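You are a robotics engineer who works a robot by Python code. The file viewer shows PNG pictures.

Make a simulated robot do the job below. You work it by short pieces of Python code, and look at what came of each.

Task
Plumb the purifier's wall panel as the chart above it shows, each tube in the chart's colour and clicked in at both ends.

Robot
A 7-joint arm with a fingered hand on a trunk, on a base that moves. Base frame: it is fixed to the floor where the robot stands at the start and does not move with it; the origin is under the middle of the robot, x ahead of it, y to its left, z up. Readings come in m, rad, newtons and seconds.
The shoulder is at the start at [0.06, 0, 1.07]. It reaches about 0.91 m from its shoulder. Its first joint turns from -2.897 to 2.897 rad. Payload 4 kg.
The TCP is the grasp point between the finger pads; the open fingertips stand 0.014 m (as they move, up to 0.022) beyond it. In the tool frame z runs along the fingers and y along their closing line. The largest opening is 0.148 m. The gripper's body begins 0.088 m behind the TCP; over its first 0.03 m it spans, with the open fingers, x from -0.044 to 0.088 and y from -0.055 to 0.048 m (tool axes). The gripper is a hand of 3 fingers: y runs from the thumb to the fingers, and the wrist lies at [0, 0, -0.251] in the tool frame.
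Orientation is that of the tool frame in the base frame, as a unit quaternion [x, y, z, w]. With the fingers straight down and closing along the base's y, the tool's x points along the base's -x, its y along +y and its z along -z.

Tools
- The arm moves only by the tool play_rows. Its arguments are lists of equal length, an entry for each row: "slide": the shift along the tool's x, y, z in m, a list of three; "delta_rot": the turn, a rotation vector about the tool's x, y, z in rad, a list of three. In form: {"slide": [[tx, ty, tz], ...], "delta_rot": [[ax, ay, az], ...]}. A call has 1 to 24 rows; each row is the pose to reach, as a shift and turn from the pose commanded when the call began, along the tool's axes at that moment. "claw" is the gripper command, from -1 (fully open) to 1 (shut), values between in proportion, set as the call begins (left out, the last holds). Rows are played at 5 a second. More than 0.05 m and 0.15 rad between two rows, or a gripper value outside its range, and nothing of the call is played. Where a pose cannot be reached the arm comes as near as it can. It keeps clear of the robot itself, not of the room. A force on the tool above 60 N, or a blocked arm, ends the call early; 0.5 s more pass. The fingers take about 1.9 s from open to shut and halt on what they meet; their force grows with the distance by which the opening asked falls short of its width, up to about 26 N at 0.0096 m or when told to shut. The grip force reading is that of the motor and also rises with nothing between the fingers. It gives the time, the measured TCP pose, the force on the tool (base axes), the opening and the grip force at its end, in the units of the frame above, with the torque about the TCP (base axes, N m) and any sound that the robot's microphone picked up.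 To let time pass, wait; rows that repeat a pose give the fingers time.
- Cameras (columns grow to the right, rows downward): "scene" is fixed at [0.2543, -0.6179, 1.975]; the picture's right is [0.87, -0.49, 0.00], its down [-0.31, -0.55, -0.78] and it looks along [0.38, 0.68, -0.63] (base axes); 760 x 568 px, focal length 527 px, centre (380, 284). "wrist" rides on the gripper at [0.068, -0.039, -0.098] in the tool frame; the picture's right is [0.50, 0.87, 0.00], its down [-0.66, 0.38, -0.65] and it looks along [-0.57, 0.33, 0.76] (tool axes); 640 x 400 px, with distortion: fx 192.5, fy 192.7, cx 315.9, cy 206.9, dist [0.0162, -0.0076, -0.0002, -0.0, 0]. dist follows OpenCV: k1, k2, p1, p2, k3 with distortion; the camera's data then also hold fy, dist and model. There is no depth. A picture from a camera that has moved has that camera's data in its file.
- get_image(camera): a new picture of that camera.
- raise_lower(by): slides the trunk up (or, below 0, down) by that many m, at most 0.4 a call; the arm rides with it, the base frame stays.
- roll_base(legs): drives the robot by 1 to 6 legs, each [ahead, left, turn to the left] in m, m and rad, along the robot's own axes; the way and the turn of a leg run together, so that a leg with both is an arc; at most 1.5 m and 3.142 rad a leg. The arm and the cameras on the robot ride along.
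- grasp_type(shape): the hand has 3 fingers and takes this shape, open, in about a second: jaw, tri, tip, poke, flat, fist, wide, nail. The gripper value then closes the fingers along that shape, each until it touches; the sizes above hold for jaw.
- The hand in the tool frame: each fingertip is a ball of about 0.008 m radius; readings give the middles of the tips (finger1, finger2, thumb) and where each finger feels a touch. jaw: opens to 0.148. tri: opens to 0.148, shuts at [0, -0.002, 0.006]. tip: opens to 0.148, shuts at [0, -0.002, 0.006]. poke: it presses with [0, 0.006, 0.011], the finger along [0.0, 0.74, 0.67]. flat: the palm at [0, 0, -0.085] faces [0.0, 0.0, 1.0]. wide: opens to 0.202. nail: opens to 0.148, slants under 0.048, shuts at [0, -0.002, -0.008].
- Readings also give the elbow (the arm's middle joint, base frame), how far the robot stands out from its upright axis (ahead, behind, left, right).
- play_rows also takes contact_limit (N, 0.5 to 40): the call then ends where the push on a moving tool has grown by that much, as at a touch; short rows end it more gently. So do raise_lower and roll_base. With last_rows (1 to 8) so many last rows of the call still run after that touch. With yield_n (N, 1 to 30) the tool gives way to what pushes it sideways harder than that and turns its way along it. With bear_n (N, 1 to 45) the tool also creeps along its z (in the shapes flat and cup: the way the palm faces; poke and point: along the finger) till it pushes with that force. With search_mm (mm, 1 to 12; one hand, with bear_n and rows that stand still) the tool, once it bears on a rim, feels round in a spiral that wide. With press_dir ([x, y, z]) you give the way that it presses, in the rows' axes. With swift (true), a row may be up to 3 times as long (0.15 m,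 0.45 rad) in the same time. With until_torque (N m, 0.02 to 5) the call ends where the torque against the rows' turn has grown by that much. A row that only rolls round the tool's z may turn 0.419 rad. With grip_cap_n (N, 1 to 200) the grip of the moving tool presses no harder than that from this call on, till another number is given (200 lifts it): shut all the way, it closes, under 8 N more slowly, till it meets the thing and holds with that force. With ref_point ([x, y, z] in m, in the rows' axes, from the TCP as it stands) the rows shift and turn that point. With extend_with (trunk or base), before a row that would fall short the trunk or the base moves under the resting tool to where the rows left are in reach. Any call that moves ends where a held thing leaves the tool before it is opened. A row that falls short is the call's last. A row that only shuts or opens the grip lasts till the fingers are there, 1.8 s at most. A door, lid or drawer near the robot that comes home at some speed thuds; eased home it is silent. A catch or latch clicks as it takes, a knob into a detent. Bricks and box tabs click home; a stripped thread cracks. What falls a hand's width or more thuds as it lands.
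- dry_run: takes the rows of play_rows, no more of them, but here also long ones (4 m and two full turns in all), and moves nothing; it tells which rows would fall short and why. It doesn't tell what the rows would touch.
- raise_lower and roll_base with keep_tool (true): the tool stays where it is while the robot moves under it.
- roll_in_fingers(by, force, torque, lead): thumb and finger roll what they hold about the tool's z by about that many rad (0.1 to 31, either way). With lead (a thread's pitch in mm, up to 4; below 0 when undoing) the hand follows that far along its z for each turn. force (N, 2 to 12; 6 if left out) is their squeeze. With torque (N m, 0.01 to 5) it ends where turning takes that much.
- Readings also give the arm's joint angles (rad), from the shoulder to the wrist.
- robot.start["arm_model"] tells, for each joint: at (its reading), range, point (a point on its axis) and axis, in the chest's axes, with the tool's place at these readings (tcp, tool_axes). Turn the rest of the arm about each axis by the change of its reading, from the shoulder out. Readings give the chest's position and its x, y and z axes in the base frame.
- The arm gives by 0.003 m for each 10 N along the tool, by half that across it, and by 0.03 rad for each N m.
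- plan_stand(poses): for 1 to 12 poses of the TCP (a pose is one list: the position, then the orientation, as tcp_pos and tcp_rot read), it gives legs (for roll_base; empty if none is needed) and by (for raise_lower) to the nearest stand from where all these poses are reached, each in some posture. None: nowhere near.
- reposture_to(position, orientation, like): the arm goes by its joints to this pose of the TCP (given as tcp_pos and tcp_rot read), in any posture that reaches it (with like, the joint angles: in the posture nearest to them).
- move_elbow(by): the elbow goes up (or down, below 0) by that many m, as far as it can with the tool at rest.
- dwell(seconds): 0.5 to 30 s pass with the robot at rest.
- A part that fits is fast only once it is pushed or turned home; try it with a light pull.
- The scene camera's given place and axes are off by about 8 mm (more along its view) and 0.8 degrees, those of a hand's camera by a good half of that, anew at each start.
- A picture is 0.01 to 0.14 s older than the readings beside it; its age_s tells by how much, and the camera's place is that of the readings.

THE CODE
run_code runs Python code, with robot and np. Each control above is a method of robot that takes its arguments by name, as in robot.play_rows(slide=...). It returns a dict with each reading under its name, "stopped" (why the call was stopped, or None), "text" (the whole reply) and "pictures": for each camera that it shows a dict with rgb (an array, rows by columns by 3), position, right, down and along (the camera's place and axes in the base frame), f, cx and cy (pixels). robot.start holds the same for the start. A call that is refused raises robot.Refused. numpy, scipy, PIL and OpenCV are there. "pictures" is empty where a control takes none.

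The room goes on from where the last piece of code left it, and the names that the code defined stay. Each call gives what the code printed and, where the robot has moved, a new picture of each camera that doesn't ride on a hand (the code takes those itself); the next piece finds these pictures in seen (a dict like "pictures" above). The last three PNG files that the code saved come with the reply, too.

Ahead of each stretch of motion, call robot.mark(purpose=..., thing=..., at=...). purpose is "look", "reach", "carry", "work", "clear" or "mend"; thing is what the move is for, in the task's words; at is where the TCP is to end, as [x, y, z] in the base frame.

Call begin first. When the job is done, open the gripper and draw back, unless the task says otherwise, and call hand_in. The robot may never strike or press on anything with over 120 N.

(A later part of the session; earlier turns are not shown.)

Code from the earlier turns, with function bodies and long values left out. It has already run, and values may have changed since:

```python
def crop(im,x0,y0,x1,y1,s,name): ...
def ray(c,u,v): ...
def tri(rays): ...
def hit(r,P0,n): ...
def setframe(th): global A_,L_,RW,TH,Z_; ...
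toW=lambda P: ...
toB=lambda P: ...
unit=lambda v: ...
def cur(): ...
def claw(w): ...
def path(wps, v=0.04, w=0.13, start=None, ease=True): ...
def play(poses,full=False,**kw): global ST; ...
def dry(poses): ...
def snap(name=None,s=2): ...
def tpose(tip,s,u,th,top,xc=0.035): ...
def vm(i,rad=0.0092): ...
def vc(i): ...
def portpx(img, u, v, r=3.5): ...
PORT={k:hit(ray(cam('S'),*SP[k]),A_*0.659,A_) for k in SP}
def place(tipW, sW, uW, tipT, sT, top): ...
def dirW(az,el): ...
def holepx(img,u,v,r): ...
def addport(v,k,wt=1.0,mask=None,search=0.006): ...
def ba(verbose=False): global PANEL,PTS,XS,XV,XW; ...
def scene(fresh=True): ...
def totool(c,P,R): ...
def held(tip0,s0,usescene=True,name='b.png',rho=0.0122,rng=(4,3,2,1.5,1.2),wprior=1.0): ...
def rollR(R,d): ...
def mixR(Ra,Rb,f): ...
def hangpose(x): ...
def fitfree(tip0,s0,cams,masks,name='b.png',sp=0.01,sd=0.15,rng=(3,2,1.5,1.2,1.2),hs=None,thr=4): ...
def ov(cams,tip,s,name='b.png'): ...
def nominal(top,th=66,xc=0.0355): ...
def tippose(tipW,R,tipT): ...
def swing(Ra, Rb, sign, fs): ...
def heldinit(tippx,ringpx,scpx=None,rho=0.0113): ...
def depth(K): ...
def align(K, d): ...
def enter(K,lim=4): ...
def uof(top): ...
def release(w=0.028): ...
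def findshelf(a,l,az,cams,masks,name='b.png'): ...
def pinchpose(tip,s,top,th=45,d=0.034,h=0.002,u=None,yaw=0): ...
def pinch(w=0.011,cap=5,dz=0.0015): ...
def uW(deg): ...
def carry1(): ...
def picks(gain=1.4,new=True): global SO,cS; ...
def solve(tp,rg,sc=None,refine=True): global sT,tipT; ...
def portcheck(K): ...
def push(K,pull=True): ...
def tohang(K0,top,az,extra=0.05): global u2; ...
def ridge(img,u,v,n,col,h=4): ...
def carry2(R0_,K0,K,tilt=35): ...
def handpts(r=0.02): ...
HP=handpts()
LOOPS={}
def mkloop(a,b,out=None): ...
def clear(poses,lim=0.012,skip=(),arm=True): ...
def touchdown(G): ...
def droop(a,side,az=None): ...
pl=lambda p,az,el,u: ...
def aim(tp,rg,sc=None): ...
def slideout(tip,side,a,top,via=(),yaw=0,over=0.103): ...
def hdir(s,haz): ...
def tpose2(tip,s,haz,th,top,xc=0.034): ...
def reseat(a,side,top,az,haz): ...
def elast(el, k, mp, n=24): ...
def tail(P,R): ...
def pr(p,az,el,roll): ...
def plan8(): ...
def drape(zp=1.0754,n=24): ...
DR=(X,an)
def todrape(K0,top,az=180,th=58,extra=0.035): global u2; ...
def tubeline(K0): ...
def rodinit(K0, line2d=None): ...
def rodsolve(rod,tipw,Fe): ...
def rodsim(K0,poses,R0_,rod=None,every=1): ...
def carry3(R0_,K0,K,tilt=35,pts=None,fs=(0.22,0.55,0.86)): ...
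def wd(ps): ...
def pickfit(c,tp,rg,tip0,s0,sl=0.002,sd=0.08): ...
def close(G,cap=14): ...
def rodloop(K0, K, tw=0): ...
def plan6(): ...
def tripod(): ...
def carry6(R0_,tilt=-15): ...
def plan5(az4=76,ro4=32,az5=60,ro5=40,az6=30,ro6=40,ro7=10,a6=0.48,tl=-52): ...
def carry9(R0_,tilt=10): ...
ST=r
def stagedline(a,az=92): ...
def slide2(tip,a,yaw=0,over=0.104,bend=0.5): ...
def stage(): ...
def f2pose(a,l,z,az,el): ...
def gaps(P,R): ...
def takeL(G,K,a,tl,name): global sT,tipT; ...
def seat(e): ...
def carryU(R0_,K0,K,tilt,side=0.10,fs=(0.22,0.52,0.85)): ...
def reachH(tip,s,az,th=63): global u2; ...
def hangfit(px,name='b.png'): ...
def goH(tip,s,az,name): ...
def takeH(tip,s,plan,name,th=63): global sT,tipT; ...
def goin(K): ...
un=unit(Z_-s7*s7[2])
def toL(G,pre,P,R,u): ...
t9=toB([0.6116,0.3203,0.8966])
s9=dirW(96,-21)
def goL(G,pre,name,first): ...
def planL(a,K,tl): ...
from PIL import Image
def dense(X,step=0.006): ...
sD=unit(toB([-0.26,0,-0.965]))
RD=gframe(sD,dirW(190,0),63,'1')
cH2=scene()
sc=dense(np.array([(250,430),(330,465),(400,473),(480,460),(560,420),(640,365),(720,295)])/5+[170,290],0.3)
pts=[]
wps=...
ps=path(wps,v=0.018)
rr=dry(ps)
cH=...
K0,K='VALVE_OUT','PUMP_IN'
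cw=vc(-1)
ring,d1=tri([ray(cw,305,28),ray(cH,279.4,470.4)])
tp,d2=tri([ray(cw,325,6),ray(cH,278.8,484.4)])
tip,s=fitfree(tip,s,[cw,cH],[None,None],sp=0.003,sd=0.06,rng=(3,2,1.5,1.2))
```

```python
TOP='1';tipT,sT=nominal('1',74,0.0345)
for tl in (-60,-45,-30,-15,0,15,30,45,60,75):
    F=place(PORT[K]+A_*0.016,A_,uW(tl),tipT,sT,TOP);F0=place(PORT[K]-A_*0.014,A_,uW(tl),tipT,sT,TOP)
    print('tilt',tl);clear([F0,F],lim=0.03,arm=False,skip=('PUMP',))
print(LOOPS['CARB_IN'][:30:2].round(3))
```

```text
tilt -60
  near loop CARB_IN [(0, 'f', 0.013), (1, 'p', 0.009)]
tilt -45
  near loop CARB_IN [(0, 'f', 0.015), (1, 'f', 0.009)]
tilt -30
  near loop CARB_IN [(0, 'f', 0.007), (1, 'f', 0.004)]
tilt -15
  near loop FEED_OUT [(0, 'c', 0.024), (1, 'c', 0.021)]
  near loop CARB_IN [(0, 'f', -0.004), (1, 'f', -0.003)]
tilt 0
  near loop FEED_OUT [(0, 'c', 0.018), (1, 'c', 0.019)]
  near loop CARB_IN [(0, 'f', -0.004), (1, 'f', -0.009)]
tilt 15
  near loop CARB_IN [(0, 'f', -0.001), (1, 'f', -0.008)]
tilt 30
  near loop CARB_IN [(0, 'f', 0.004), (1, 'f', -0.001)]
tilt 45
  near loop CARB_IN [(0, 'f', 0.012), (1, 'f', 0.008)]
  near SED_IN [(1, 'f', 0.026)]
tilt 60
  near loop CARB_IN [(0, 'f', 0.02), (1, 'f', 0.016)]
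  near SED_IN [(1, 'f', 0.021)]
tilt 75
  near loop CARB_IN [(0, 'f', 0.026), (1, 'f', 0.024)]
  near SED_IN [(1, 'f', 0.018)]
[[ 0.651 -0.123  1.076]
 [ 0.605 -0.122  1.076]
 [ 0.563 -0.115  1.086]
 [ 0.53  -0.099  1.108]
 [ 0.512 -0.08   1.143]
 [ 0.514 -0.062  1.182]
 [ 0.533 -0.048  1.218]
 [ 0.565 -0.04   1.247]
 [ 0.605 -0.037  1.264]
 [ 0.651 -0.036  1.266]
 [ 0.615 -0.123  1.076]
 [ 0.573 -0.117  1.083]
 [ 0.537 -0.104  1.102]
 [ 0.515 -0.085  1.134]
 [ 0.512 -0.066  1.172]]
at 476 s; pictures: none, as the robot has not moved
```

```python
def planU(R0_,tilt):
    F=place(PORT[K]-A_*0.014,A_,uW(tilt),tipT,sT,TOP);Rs=swing(R0_,F[1],1,(0.22,0.52,0.85))
    return [tippose(toB(p_),R_,tipT) for p_,R_ in zip(([0.39,0.05,0.905],[0.47,0.115,1.09],[0.585,0.055,1.24]),Rs)]+[F]
for az,tl in ((195,55),(195,-50),(180,55)):
    print('=====',az,tl)
    G=tpose(tip,s,dirW(az,0),63,'1',0.034)
    w2=planU(G[1],tl);p2=path(w2,start=G);wd(p2);clear(p2,lim=0.015,arm=False);_=rodsim(K0,p2,G[1],every=4)
```

```text
===== 195 55
turn [-23. -88. 124.]
wrist-shoulder min 0.290 max 0.442
  all clear
0 [ 0.398 -0.051  0.796] hand gap 0.008 p low over shelf 0.041 F/w 0.15 bend 10 twist 6 a min 0.400
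4 [0.39  0.048 0.902] hand gap 0.008 p low over shelf 0.149 F/w 0.43 bend 10 twist -9 a min 0.380
8 [0.432 0.103 1.022] hand gap 0.016 p low over shelf 0.156 F/w 0.42 bend 13 twist -60 a min 0.396
12 [0.494 0.11  1.13 ] hand gap 0.014 f low over shelf 0.156 F/w 0.34 bend 14 twist -118 a min 0.423
16 [0.562 0.071 1.221] hand gap 0.010 f low over shelf 0.156 F/w 0.27 bend 15 twist -171 a min 0.453
20 [0.633 0.018 1.263] hand gap 0.012 f low over shelf 0.156 F/w 0.22 bend 11 twist -193 a min 0.486
21 [0.642 0.011 1.266] hand gap 0.012 f low over shelf 0.156 F/w 0.22 bend 12 twist -194 a min 0.491
===== 195 -50
turn [-135.  -14.  179.]
wrist-shoulder min 0.368 max 0.440
  near shelf [(0, 'f', 0.013), (1, 'f', 0.013), (2, 'f', 0.013)]
0 [ 0.4   -0.056  0.792] hand gap 0.005 p low over shelf 0.037 F/w 0.15 bend 10 twist 7 a min 0.404
4 [0.391 0.018 0.862] hand gap -0.021 p low over shelf 0.130 F/w 0.57 bend 10 twist 14 a min 0.401
8 [0.395 0.068 0.938] hand gap -0.009 p low over shelf 0.142 F/w 0.60 bend 14 twist 8 a min 0.404
12 [0.429 0.103 1.02 ] hand gap 0.002 p low over shelf 0.135 F/w 0.58 bend 17 twist -16 a min 0.423
16 [0.474 0.115 1.097] hand gap 0.007 p low over shelf 0.133 F/w 0.50 bend 18 twist -44 a min 0.433
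20 [0.518 0.1   1.166] hand gap 0.010 p low over shelf 0.137 F/w 0.37 bend 16 twist -69 a min 0.440
24 [0.563 0.07  1.222] hand gap 0.012 p low over shelf 0.148 F/w 0.24 bend 15 twist -85 a min 0.452
28 [0.611 0.036 1.255] hand gap 0.013 p low over shelf 0.155 F/w 0.15 bend 13 twist -89 a min 0.473
31 [0.642 0.011 1.266] hand gap 0.007 f low over shelf 0.156 F/w 0.14 bend 12 twist -90 a min 0.491
===== 180 55
turn [-38. -76. 119.]
wrist-shoulder min 0.291 max 0.442
  all clear
0 [ 0.398 -0.052  0.797] hand gap 0.009 p low over shelf 0.041 F/w 0.15 bend 10 twist 5 a min 0.400
4 [0.39  0.051 0.907] hand gap 0.012 p low over shelf 0.153 F/w 0.42 bend 10 twist -14 a min 0.378
8 [0.438 0.106 1.034] hand gap 0.021 p low over shelf 0.156 F/w 0.40 bend 14 twist -70 a min 0.398
12 [0.504 0.106 1.146] hand gap 0.017 f low over shelf 0.156 F/w 0.34 bend 16 twist -135 a min 0.427
16 [0.576 0.061 1.233] hand gap 0.012 f low over shelf 0.156 F/w 0.28 bend 16 twist -190 a min 0.460
20 [0.642 0.011 1.266] hand gap 0.012 f low over shelf 0.156 F/w 0.23 bend 12 twist -209 a min 0.491
at 476 s; pictures: none, as the robot has not moved
```

```python
for tw in (194,90):
    X=rodloop('VALVE_OUT','PUMP_IN',tw);print('tw',tw);print(X[:len(X)//2+1:2].round(3).T)
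    LOOPS['VALVE_OUT']=X
    for tl in (30,45,60,75):
        F=place(PORT['VALVE_IN']+A_*0.016,A_,uW(tl),tipT,sT,TOP);F0=place(PORT['VALVE_IN']-A_*0.014,A_,uW(tl),tipT,sT,TOP)
        print(' tilt',tl);clear([F0,F],lim=0.025,arm=False,skip=('VALVE',))
LOOPS.pop('VALVE_OUT');
```

```text
tw 194
[[ 0.651  0.605  0.562  0.526  0.506  0.509  0.53   0.564  0.605  0.651]
 [-0.032 -0.032 -0.029 -0.02  -0.009  0.002  0.009  0.011  0.011  0.011]
 [ 1.076  1.076  1.084  1.106  1.143  1.185  1.222  1.249  1.264  1.266]]
 tilt 30
  near loop VALVE_OUT [(0, 'f', -0.011), (1, 'f', -0.005)]
 tilt 45
  near loop VALVE_OUT [(0, 'f', -0.008), (1, 'f', 0.005)]
  near SED_IN [(1, 'f', 0.022)]
 tilt 60
  near loop VALVE_OUT [(0, 'f', 0.001), (1, 'f', 0.014)]
  near SED_IN [(1, 'f', 0.017)]
 tilt 75
  near loop VALVE_OUT [(0, 'f', 0.009), (1, 'p', 0.022)]
  near SED_IN [(1, 'f', 0.015)]
tw 90
[[ 0.651  0.605  0.562  0.526  0.506  0.508  0.529  0.564  0.605  0.651]
 [-0.032 -0.031 -0.027 -0.02  -0.012 -0.003  0.004  0.008  0.01   0.011]
 [ 1.076  1.076  1.084  1.107  1.144  1.187  1.224  1.25   1.264  1.266]]
 tilt 30
  near loop VALVE_OUT [(0, 'f', -0.01), (1, 'f', -0.005)]
 tilt 45
  near loop VALVE_OUT [(0, 'f', -0.009), (1, 'f', 0.004)]
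  near SED_IN [(1, 'f', 0.022)]
 tilt 60
  near loop VALVE_OUT [(0, 'f', 0.001), (1, 'f', 0.013)]
  near SED_IN [(1, 'f', 0.017)]
 tilt 75
  near loop VALVE_OUT [(0, 'f', 0.01), (1, 'f', 0.022)]
  near SED_IN [(1, 'f', 0.015)]
at 476 s; pictures: none, as the robot has not moved
```

```python
u2=dirW(195,0);G2=tpose(tip,s,u2,63,'1',0.034);pre=(G2[0]+u2*0.028+Z_*0.012,G2[1])
X=DR[0];LOOPS['T7']=dense(np.c_[X[:,0]+np.linspace(0,0.005,len(X)),-0.032-0.032*np.linspace(0,1,len(X))**1.5,X[:,1]])
wps=[(toB([0.365,-0.04,0.885]),mixR(cur()[1],G2[1],0.6)),pre];ps=path(wps,v=0.03);clear(ps,lim=0.012);wd(ps);rr=dry(ps);LOOPS.pop('T7')
if 'every row' in rr['text']:
    robot.mark(purpose='reach',thing='free end of the white tube',at=G2[0].tolist())
    r=play(ps,claw=claw(0.034));snap('a.png')
    tip,s=fitfree(tip,s,[vc(-1),vc(-2),cH],[vm(-1,0.0105),None,None],sp=0.001,sd=0.015,rng=(3,2,1.5,1.2))
```

```text
all clear
wrist-shoulder min 0.327 max 0.362
6 rows; dry: every row is in reach
fingertips at the last pose, as now bent (base frame): [[0.36, 0.069, 0.825], [0.372, 0.102, 0.831], [0.395, 0.073, 0.832]]
t 477.5 stopped None | W [ 0.3759 -0.0723  0.8342] F(W) [ 1.6 -0.3  0. ] M [-0.03  0.01 -0.03] w 0.0347 gf 0.1 q [0.583, 0.607, 0.871, 2.292, -1.014, 0.422, -1.669]
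    joints allow a turn about the tool's z of : [6.283, -1.571]
fit n [62, 83, 63] rms 0.38 sd [0.0001 0.0001 0.0002 0.0035 0.0043]
tip W [ 0.3957 -0.0678  0.7839] dir W [-0.2768 -0.0725 -0.9582]
at 477 s; pictures: scene, a.png, b.png
```

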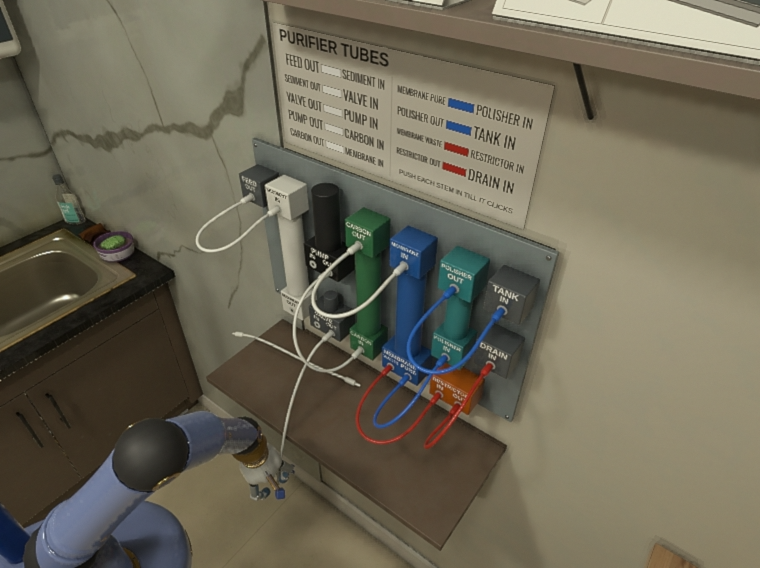

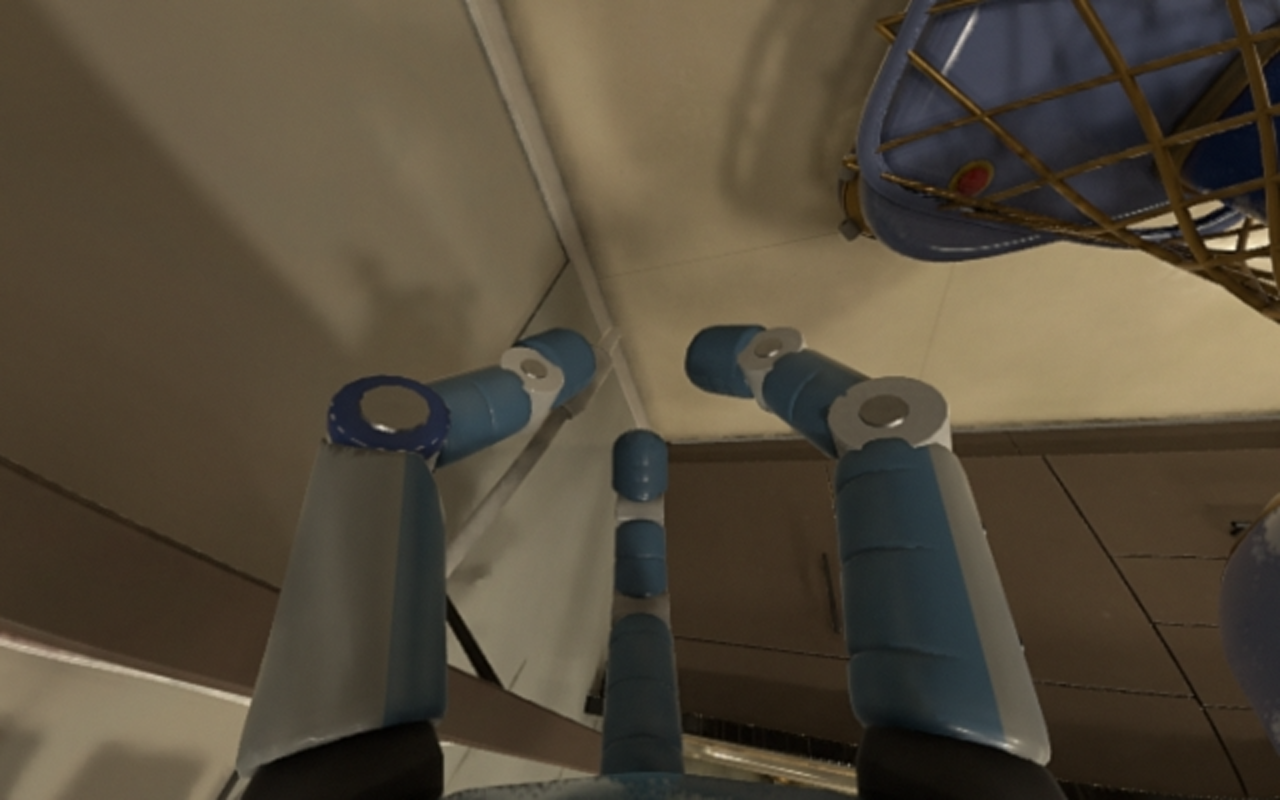

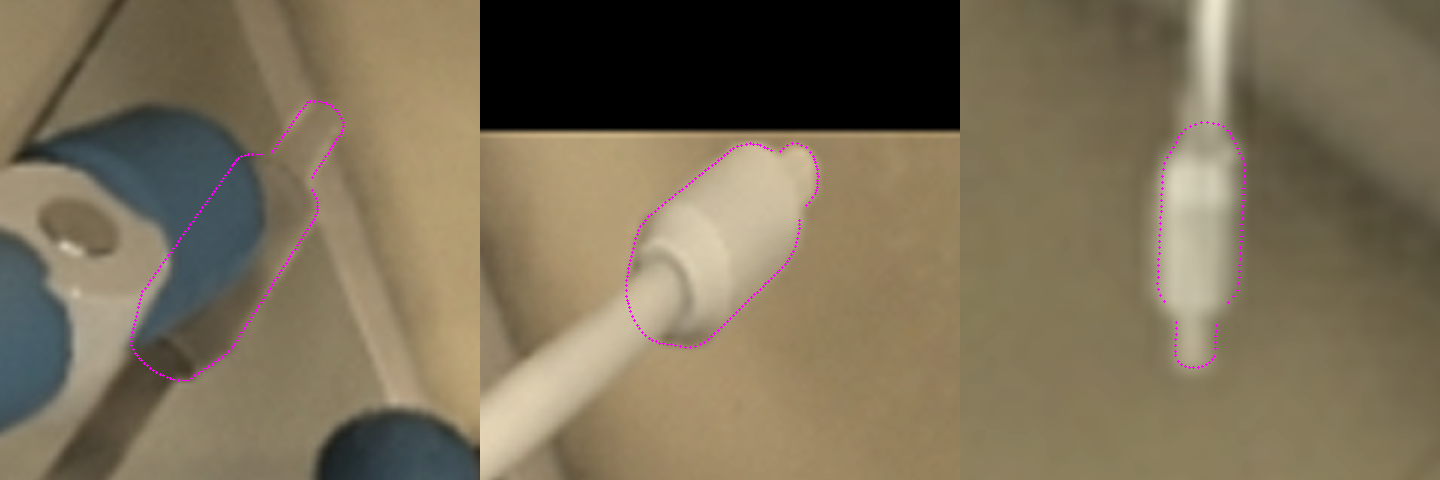

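```python
robot.mark(purpose='reach',thing='white tube collar',at=G2[0].tolist())
takeH(tip,s,lambda R_:planU(R_,52),'PUMP IN')
```

```text
all clear
t 478.7 stopped None | W [ 0.406  -0.0654  0.8235] F(W) [0.2 0.4 0. ] M [0.04 0.02 0.  ] w 0.0347 gf 0.0 q [0.497, 0.707, 0.852, 2.175, -1.038, 0.503, -1.642]
    joints allow a turn about the tool's z of : [6.283, -1.571]
fit n [116] rms 0.31 sd [0.0001 0.0003 0.0004 0.0104 0.0068]
tip W [ 0.3952 -0.0679  0.7847] dir W [-0.2558 -0.0412 -0.9659]
corr [-0.0033 -0.0017 -0.0001] [-0.0009 -0.0003 -0.0011]
t 481.3 stopped None | W [ 0.4044 -0.0661  0.8229] F(W) [0.2 0.3 0.3] M [-0.01  0.01  0.01] w 0.0107 gf 13.2 q [0.501, 0.705, 0.85, 2.18, -1.042, 0.497, -1.641]
    mean force : [-0.14, -0.2, -0.03]
    touch : [[0.0066, 0.0028, 0.0069], [-0.0061, 0.0021, 0.0048], [0.0003, -0.0075, 0.0041]]
    joints allow a turn about the tool's z of : [6.283, -1.571]
tips [[0.0109, 0.0061, 0.0055], [-0.0095, 0.0055, 0.0051], [0.0, -0.0131, 0.0047]]
sides [0.0204 0.0209 0.0221]
base 0.0209 height 0.0185 ratio 0.89
True
turn [-26. -89. 126.]
wrist-shoulder min 0.297 max 0.443
  all clear
22 rows; dry: every row is in reach
fingertips at the last pose, as now bent (base frame): [[0.555, 0.258, 1.272], [0.558, 0.238, 1.27], [0.553, 0.249, 1.252]]
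t 486.2 stopped None | W [0.6029 0.0116 1.2657] F(W) [-0.2 -0.5  0.1] M [ 0.01  0.01 -0.04] w 0.0115 gf 12.8 q [1.681, -0.113, 2.217, 1.899, 1.091, -0.374, -0.777]
    touch : [[0.0064, 0.0015, 0.0065], [-0.0065, 0.0008, 0.0052], [0.0008, -0.0088, 0.0057]]
    joints allow a turn about the tool's z of : [3.84, -5.411]
base 0.0197 height 0.0172 ratio 0.87
at 486 s; pictures: scene, b.png, a.png, p.png
```

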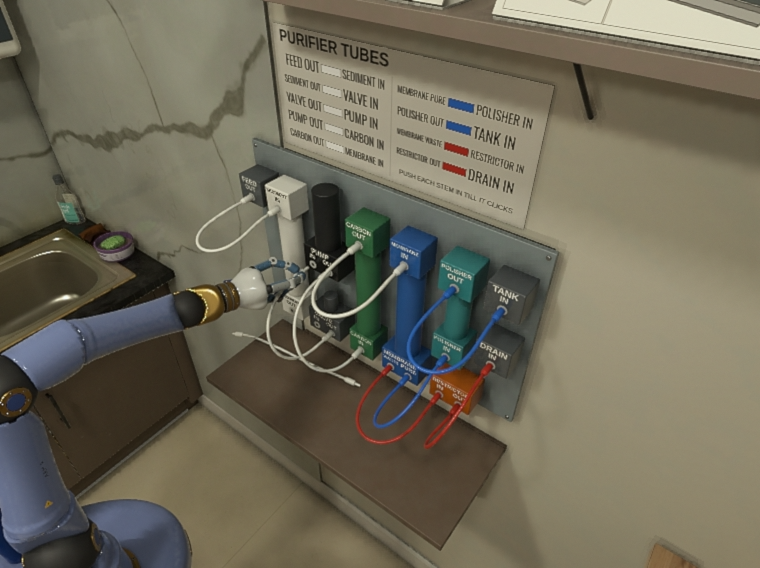

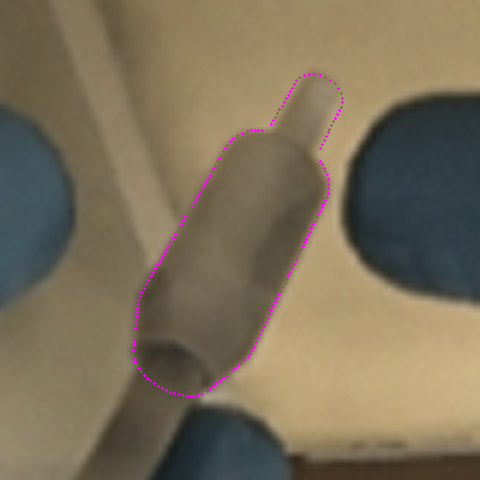

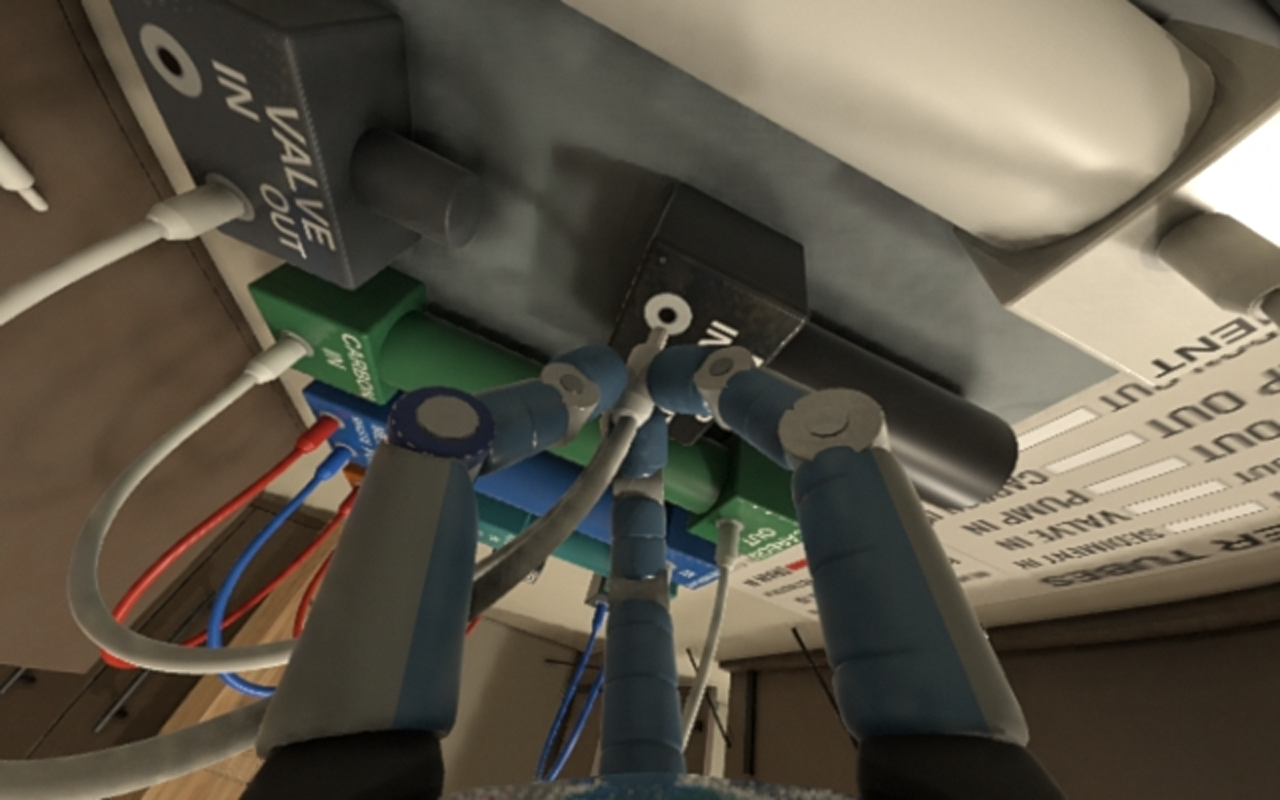

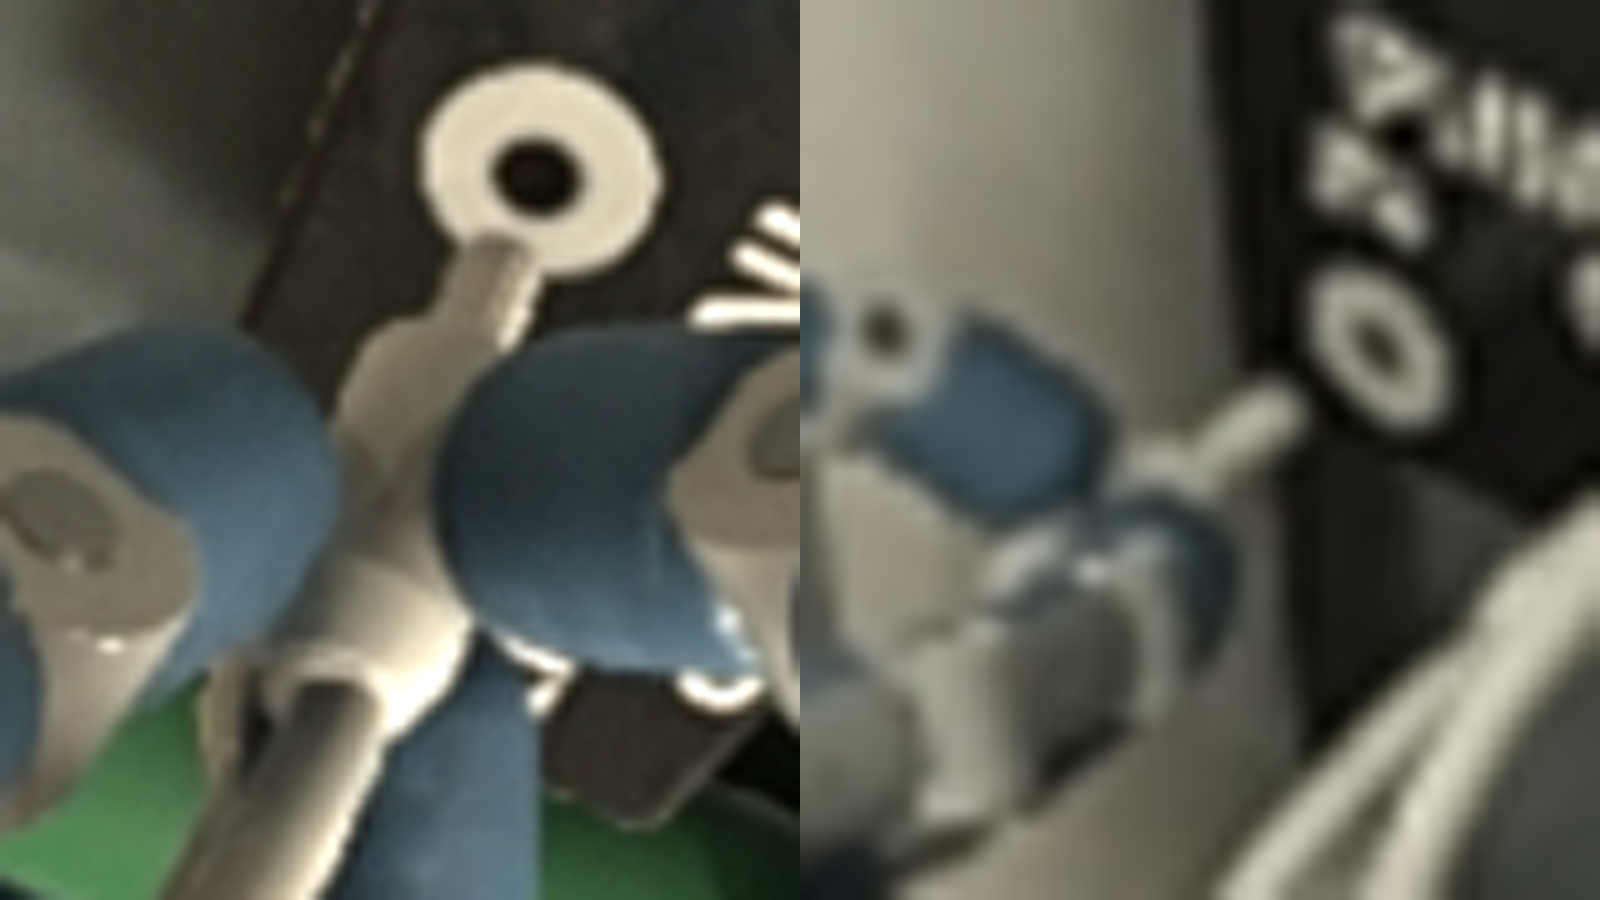

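```python
solve((500,270),(335,712),(1283,402)); e=portcheck(K)
print(e)
```

```text
[-0.4 -0.4  0.9 -0.1  0.1 -0.  -0.7 -0.8 -0.4  1.6]
init [0.0088 0.0049 0.0379] [0.2388 0.1767 0.9549]
fit n [72] rms 0.44 sd [0.0002 0.0001 0.0003 0.0061 0.0033]
tipT [0.0092 0.0041 0.0375] sT [0.2458 0.1615 0.9558] theta 72.9 d [0.0108 0.0113 0.0115] ax [-0.0311 -0.0357 -0.0364]
  tip W [0.6417 0.0118 1.2643] dir W [0.9998 0.0073 0.0207]
off [-0.0144  0.0008 -0.001 ] dir [0.9996 0.0028 0.0278]
port seen off map [-0.     -0.0006 -0.0001] 0.12
[-0.     -0.0006 -0.0001]
at 486 s; pictures: c.png, b.png
```

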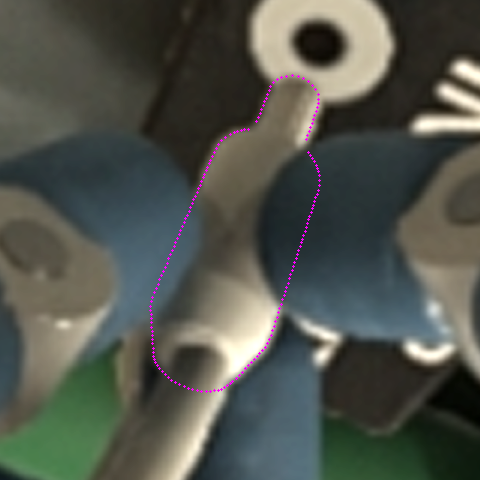

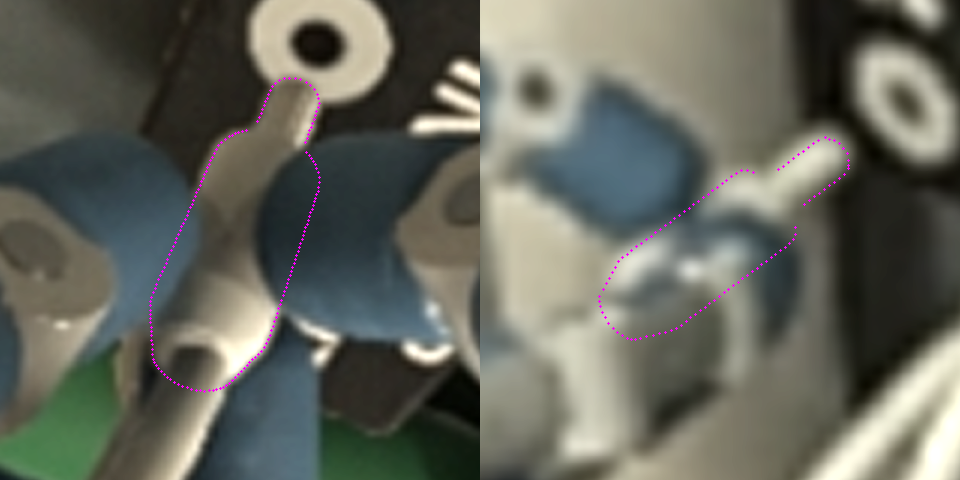

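```python
sn=seat(e);print(sn)
```

```text
t 487.6 stopped None | W [0.6212 0.0106 1.2672] F(W) [-1.8  0.4 -0.2] M [ 0.01 -0.04 -0.01] w 0.0117 gf 12.8 q [1.651, -0.209, 2.114, 1.817, 1.189, -0.269, -0.822]
    touch : [[0.0066, 0.0011, 0.0064], [-0.0068, 0.0013, 0.0053], [-0.0004, -0.0096, 0.0051]]
    joints allow a turn about the tool's z of : [4.014, -5.585]
depth [ 0.0039 -0.0001 -0.0004]
t 489.3 stopped None | W [0.6354 0.0109 1.2696] F(W) [-18.1   1.3  -1.2] M [ 0.02  0.08 -0.01] w 0.0125 gf 12.9 q [1.698, -0.284, 2.108, 1.756, 1.197, -0.204, -0.784]
    touch : [[0.0058, 0.0008, 0.0058], [-0.0058, -0.0001, 0.0043], [-0.0005, -0.0107, 0.0058]]
    joints allow a turn about the tool's z of : [4.014, -5.585]
    heard : snap
depth [0.0181 0.0002 0.002 ]
SNAP
t 490.3 stopped None | W [0.6315 0.0116 1.2675] F(W) [9.8 0.9 0. ] M [ 0.03 -0.06  0.03] w 0.0106 gf 13.5 q [1.663, -0.25, 2.098, 1.787, 1.18, -0.234, -0.787]
    touch : [[0.0061, 0.0021, 0.0067], [-0.0059, 0.0013, 0.0043], [-0.0001, -0.0076, 0.0047]]
    joints allow a turn about the tool's z of : [4.014, -5.585]
pull depth [ 0.0142  0.001  -0.0001]
True
at 490 s; pictures: scene, a.png
```

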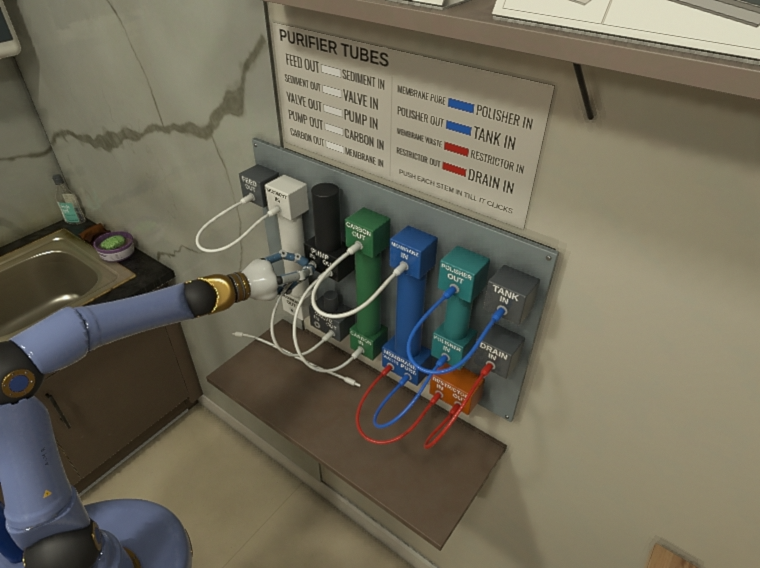

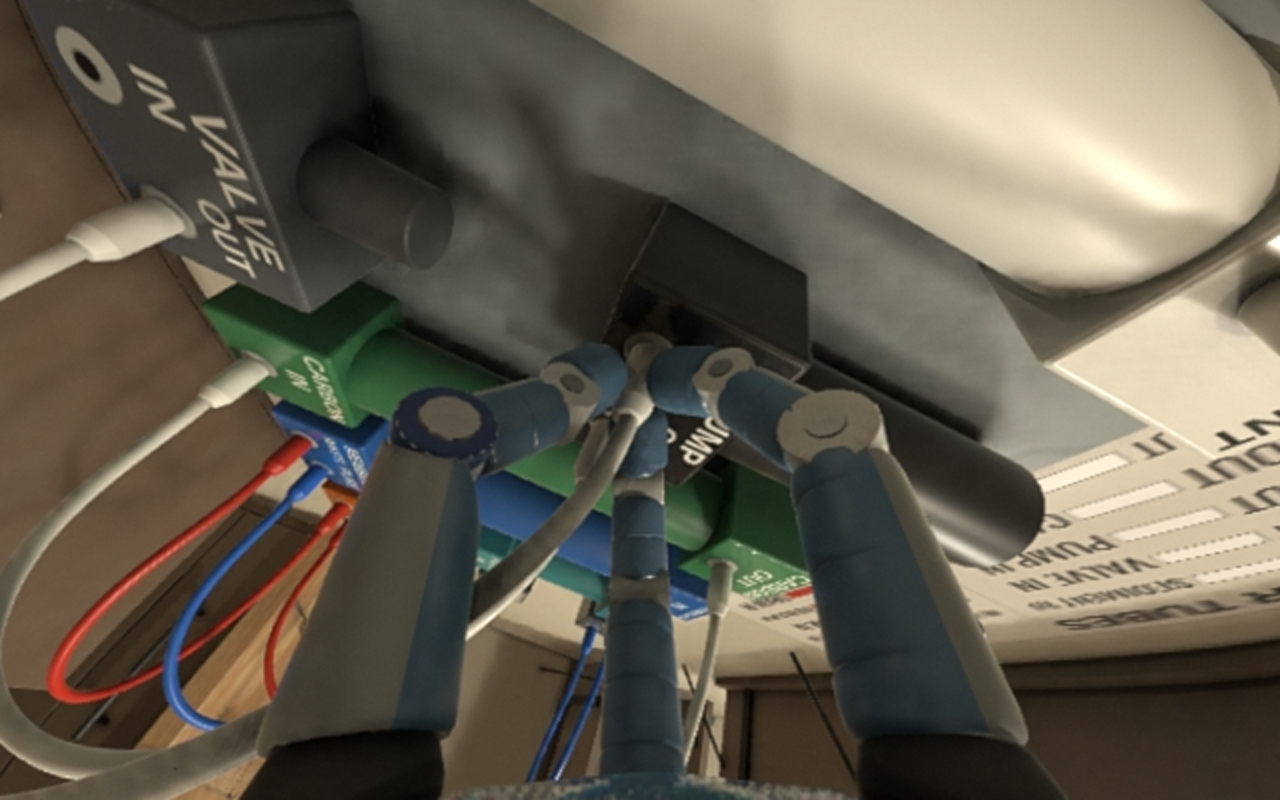

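```python
LOOPS['VALVE_OUT']=rodloop('VALVE_OUT','PUMP_IN',190)
print(toW(t9),toW(s9))
cS=scene();ov([cS,vc(-7),vc(-6)],t9,s9,'b.png') if False else ov([cS],t9,s9,'b.png')
LOOPS['T9']=dense([[0.6116,0.275,0.913],[0.62,0.23,0.9235],[0.655,-0.085,0.9235]])
for th in (52,55,58,61):
    G=tpose2(t9,s9,82,th,'1',0.035);print(th,toW(G[0]),toW(G[1][:,2]),'angle to stem',np.degrees(np.arccos(G[1][:,2]@s9)).round(1));clear([G],lim=0.03,arm=False)
print('un' in globals() and toW(un))
```

```text
[0.6116 0.3203 0.8966] [-0.0976  0.9285 -0.3584]
52 [0.6146 0.2847 0.9143] [ 0.0717  0.51   -0.8572] angle to stem 39.3
  near shelf [(0, 'f', 0.004)]
  near SED_IN [(0, 'p', 0.017)]
  near loop T9 [(0, 'f', 0.008)]
55 [0.6145 0.2845 0.9141] [ 0.0778  0.5538 -0.829 ] angle to stem 36.5
  near shelf [(0, 'f', 0.002)]
  near SED_IN [(0, 'p', 0.016)]
  near loop T9 [(0, 'f', 0.008)]
58 [0.6145 0.2842 0.9139] [ 0.0838  0.596  -0.7986] angle to stem 33.8
  near shelf [(0, 'f', -0.0)]
  near SED_IN [(0, 'p', 0.017)]
  near loop T9 [(0, 'f', 0.008)]
61 [0.6145 0.284  0.9137] [ 0.0895  0.6365 -0.766 ] angle to stem 31.0
  near shelf [(0, 'f', -0.003)]
  near SED_IN [(0, 'p', 0.018)]
  near loop T9 [(0, 'f', 0.009)]
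[-0.0394  0.4321  0.901 ]
at 490 s; pictures: b.png
```

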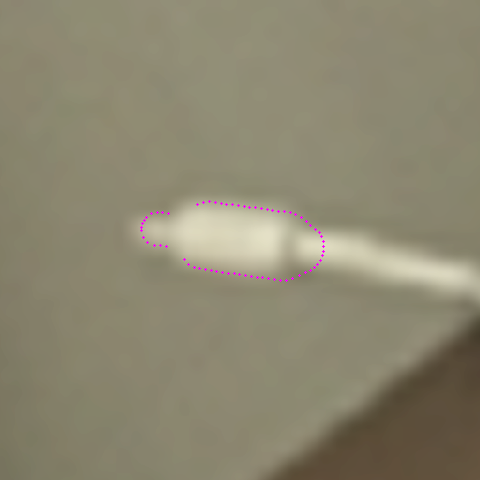

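```python
G=tpose2(t9,s9,85,53,'1',0.0345);un=unit(Z_-s9*(s9@Z_));pre=(G[0]+un*0.024,G[1]);clear([G],lim=0.02,arm=False)
P,R=cur();u=uof(TOP)
w=[(P+u*0.028-A_*0.035,R),(toB([0.545,0.085,1.235]),mixR(R,G[1],0.18)),(toB([0.535,0.21,1.09]),mixR(R,G[1],0.58)),(pre[0]+toB([-0.012,-0.008,0.055]),mixR(R,G[1],0.92)),pre]
psA=path(w);clear(psA,lim=0.02);wd(psA);rr=dry(psA)
tipT0,sT0=tipT.copy(),sT.copy();tipT,sT=nominal('1',72,0.0345)
def planL(a,K,tl):
    pw=toW(PORT[K])
    return [pr([a,0.37,1.01],88,-22,8),pr([a-0.008,0.46,1.14],84,-3,18),pr([0.535,0.485,1.255],72,6,26),pr([0.44,0.40,1.27],52,0,32),pr([0.455,0.255,1.215],26,-3,45),pr([0.53,0.125,1.125],9,-2,tl-6),pr([0.59,pw[1]+0.04,1.085],3,-1,tl),place(PORT[K]-A_*0.014,A_,uW(tl),tipT,sT,TOP)]
wB=planL(0.61,'VALVE_IN',70);psB=path(wB,start=G);wd(psB);LOOPS.pop('T9');clear(psB,lim=0.02,arm=False)
tipT,sT=tipT0,sT0
```

```text
near shelf [(0, 'f', 0.005)]
  near SED_IN [(0, 'p', 0.009)]
  near loop T9 [(0, 'f', 0.007)]
  near PUMP [(0, 'f', 0.02)]
  near loop VALVE_OUT [(0, 'f', 0.003), (1, 'f', 0.02)]
  near SED_IN [(14, 'p', 0.013)]
  near loop T9 [(14, 'f', 0.014)]
wrist-shoulder min 0.424 max 0.632
15 rows; dry: every row is in reach
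fingertips at the last pose, as now bent (base frame): [[0.441, 0.52, 0.94], [0.453, 0.509, 0.931], [0.434, 0.501, 0.929]]
wrist-shoulder min 0.311 max 0.626
  near SED_IN [(0, 'p', 0.011), (1, 'p', 0.013), (2, 'p', 0.016)]
  near loop VALVE_OUT [(25, 'f', 0.019), (26, 'f', 0.01), (27, 'f', 0.009)]
at 490 s; pictures: scene
```

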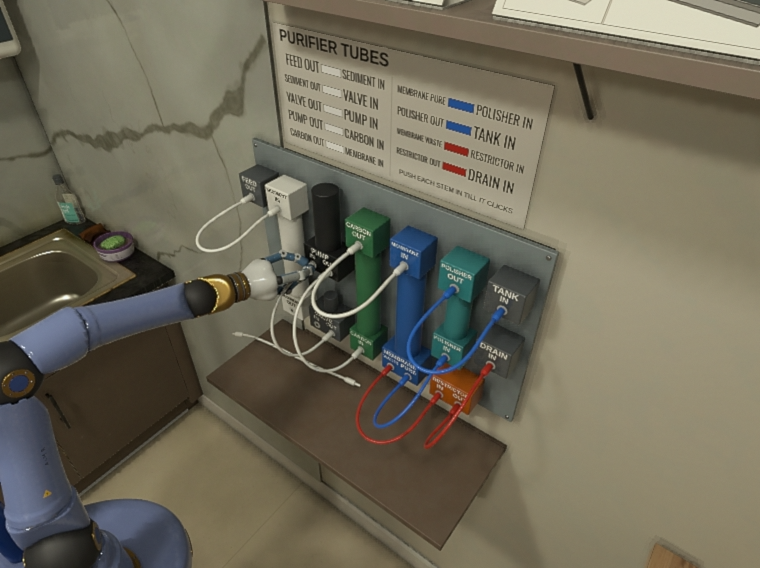

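```python
G=tpose2(t9,s9,82.5,53,'1',0.0345);pre=(G[0]+un*0.024,G[1]);cS9=scene()
P,R=cur();u=uof(TOP)
robot.mark(purpose='clear',thing='white tube in PUMP IN',at=(P+u*0.028-A_*0.035).tolist())
r=play([(P-A_*0.001*i,R) for i in(0,1,2)],claw=claw(0.027));print(ST['fingertips']);P,R=cur()
w=[(P+u*0.028-A_*0.035,R),(toB([0.545,0.085,1.235]),mixR(R,G[1],0.18)),(toB([0.535,0.21,1.09]),mixR(R,G[1],0.58)),(pre[0]+toB([-0.012,-0.008,0.055]),mixR(R,G[1],0.92)),pre]
psA=path(w);clear(psA,lim=0.015)
robot.mark(purpose='reach',thing='last white tube',at=G[0].tolist())
r=play(psA[:3])
if not r['stopped']:r=play(psA[3:],claw=claw(0.031))
snap('a.png')
t9n,s9n=fitfree(t9,s9,[vc(-1),cS9],[vm(-1,0.0105),None],sp=0.002,sd=0.03,rng=(3,2,1.5,1.2))
```

```text
t 493.4 stopped None | W [0.6248 0.0105 1.2683] F(W) [-1.2  0.6 -0.4] M [-0.03 -0.03  0.02] w 0.0279 gf 0.1 q [1.635, -0.232, 2.084, 1.806, 1.183, -0.25, -0.801]
    joints allow a turn about the tool's z of : [4.014, -5.585]
[[0.0185, 0.0102, 0.0063], [-0.0186, 0.0097, 0.0061], [-0.0003, -0.0217, 0.0059]]
  near loop VALVE_OUT [(0, 'f', 0.001)]
t 494.4 stopped None | W [0.5573 0.0629 1.2606] F(W) [ 0.2  0.7 -0.4] M [ 0.01 -0.02 -0.03] w 0.028 gf 0.0 q [1.269, 0.106, 2.054, 1.95, 1.506, -0.529, -1.312]
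    joints allow a turn about the tool's z of : [4.363, -1.571]
t 498.5 stopped None | W [0.613  0.2948 0.9358] F(W) [-0.5 -0.1  0.5] M [ 0.03 -0.04 -0.01] w 0.0317 gf 0.1 q [-0.244, 1.396, 1.499, 0.883, 2.133, -1.21, -2.869]
    joints allow a turn about the tool's z of : [6.109, -0.175]
fit n [82, 41] rms 0.54 sd [0.0003 0.0002 0.0005 0.0103 0.0082]
tip W [0.6103 0.3201 0.8955] dir W [-0.0054  0.8692 -0.4943]
at 498 s; pictures: scene, a.png, b.png
```

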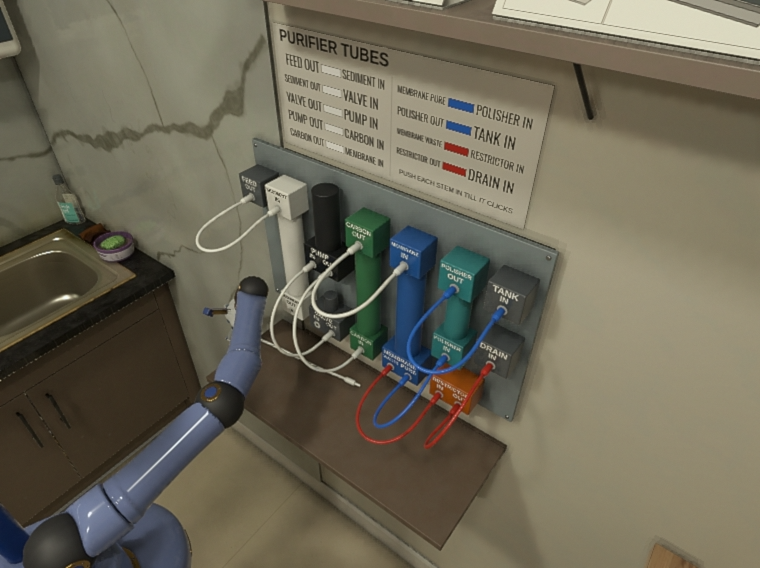

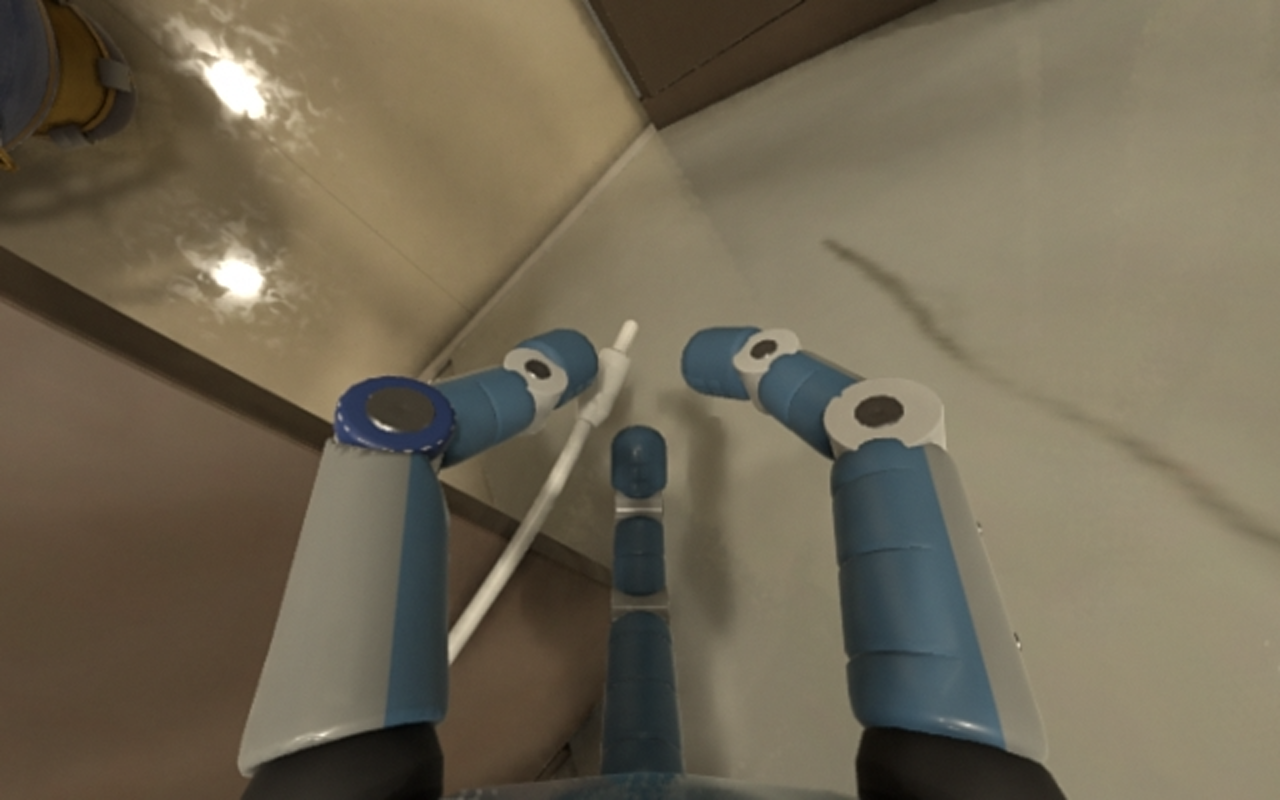

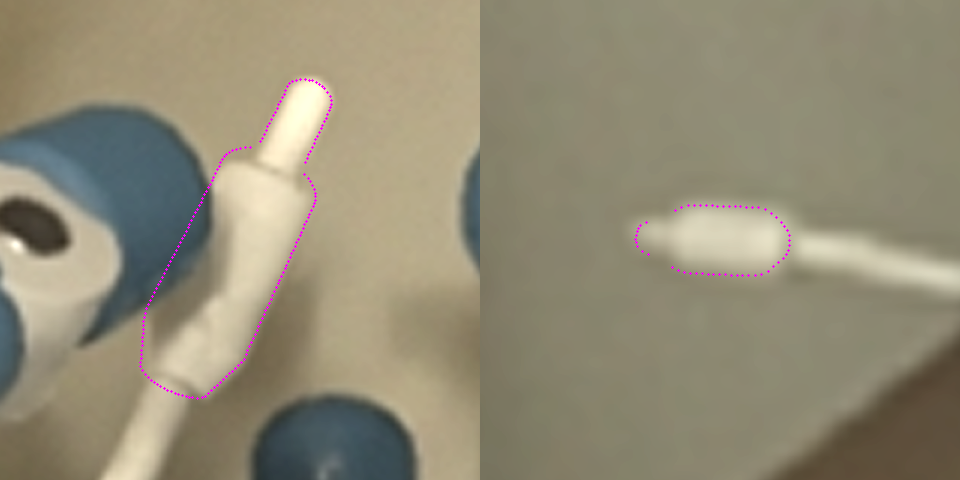

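```python
cw=vc(-1)
crop(cw['rgb'],200,140,360,350,6,'a.png')
for px in [(228,324),(245,298),(260,273)]:print('wrist',px,toW(hit(ray(cw,*px),Z_*0.9232,Z_)))
for px in [(256.5,338.5),(274,346),(296,356.5),(338,375.8)]:print('scene',px,toW(hit(ray(cS9,*px),Z_*0.9232,Z_)))
print(toW(cw['position']))
for nm,pw_,ps_ in (('tip',(315.6,162.5),None),('ring',(293.7,210.5),None)):
    o,d=ray(cw,*pw_);print(nm,[toW(hit((o,d),A_*a_,A_)).round(4).tolist() for a_ in (0.606,0.61,0.614,0.618)])
ov([cw,cS9],t9,s9,'b.png')
```

```text
wrist (228, 324) [0.6311 0.1881 0.9232]
wrist (245, 298) [0.6271 0.2107 0.9232]
wrist (260, 273) [0.6224 0.2317 0.9232]
scene (256.5, 338.5) [0.6222 0.2268 0.9232]
scene (274, 346) [0.6315 0.1669 0.9232]
scene (296, 356.5) [0.6401 0.0913 0.9232]
scene (338, 375.8) [ 0.6573 -0.0432  0.9232]
[0.5414 0.2867 1.0352]
tip [[0.606, 0.3176, 0.9054], [0.61, 0.3195, 0.8974], [0.614, 0.3214, 0.8894], [0.618, 0.3233, 0.8813]]
ring [[0.606, 0.2808, 0.928], [0.61, 0.2804, 0.9214], [0.614, 0.28, 0.9147], [0.618, 0.2797, 0.9081]]
at 498 s; pictures: a.png, b.png
```

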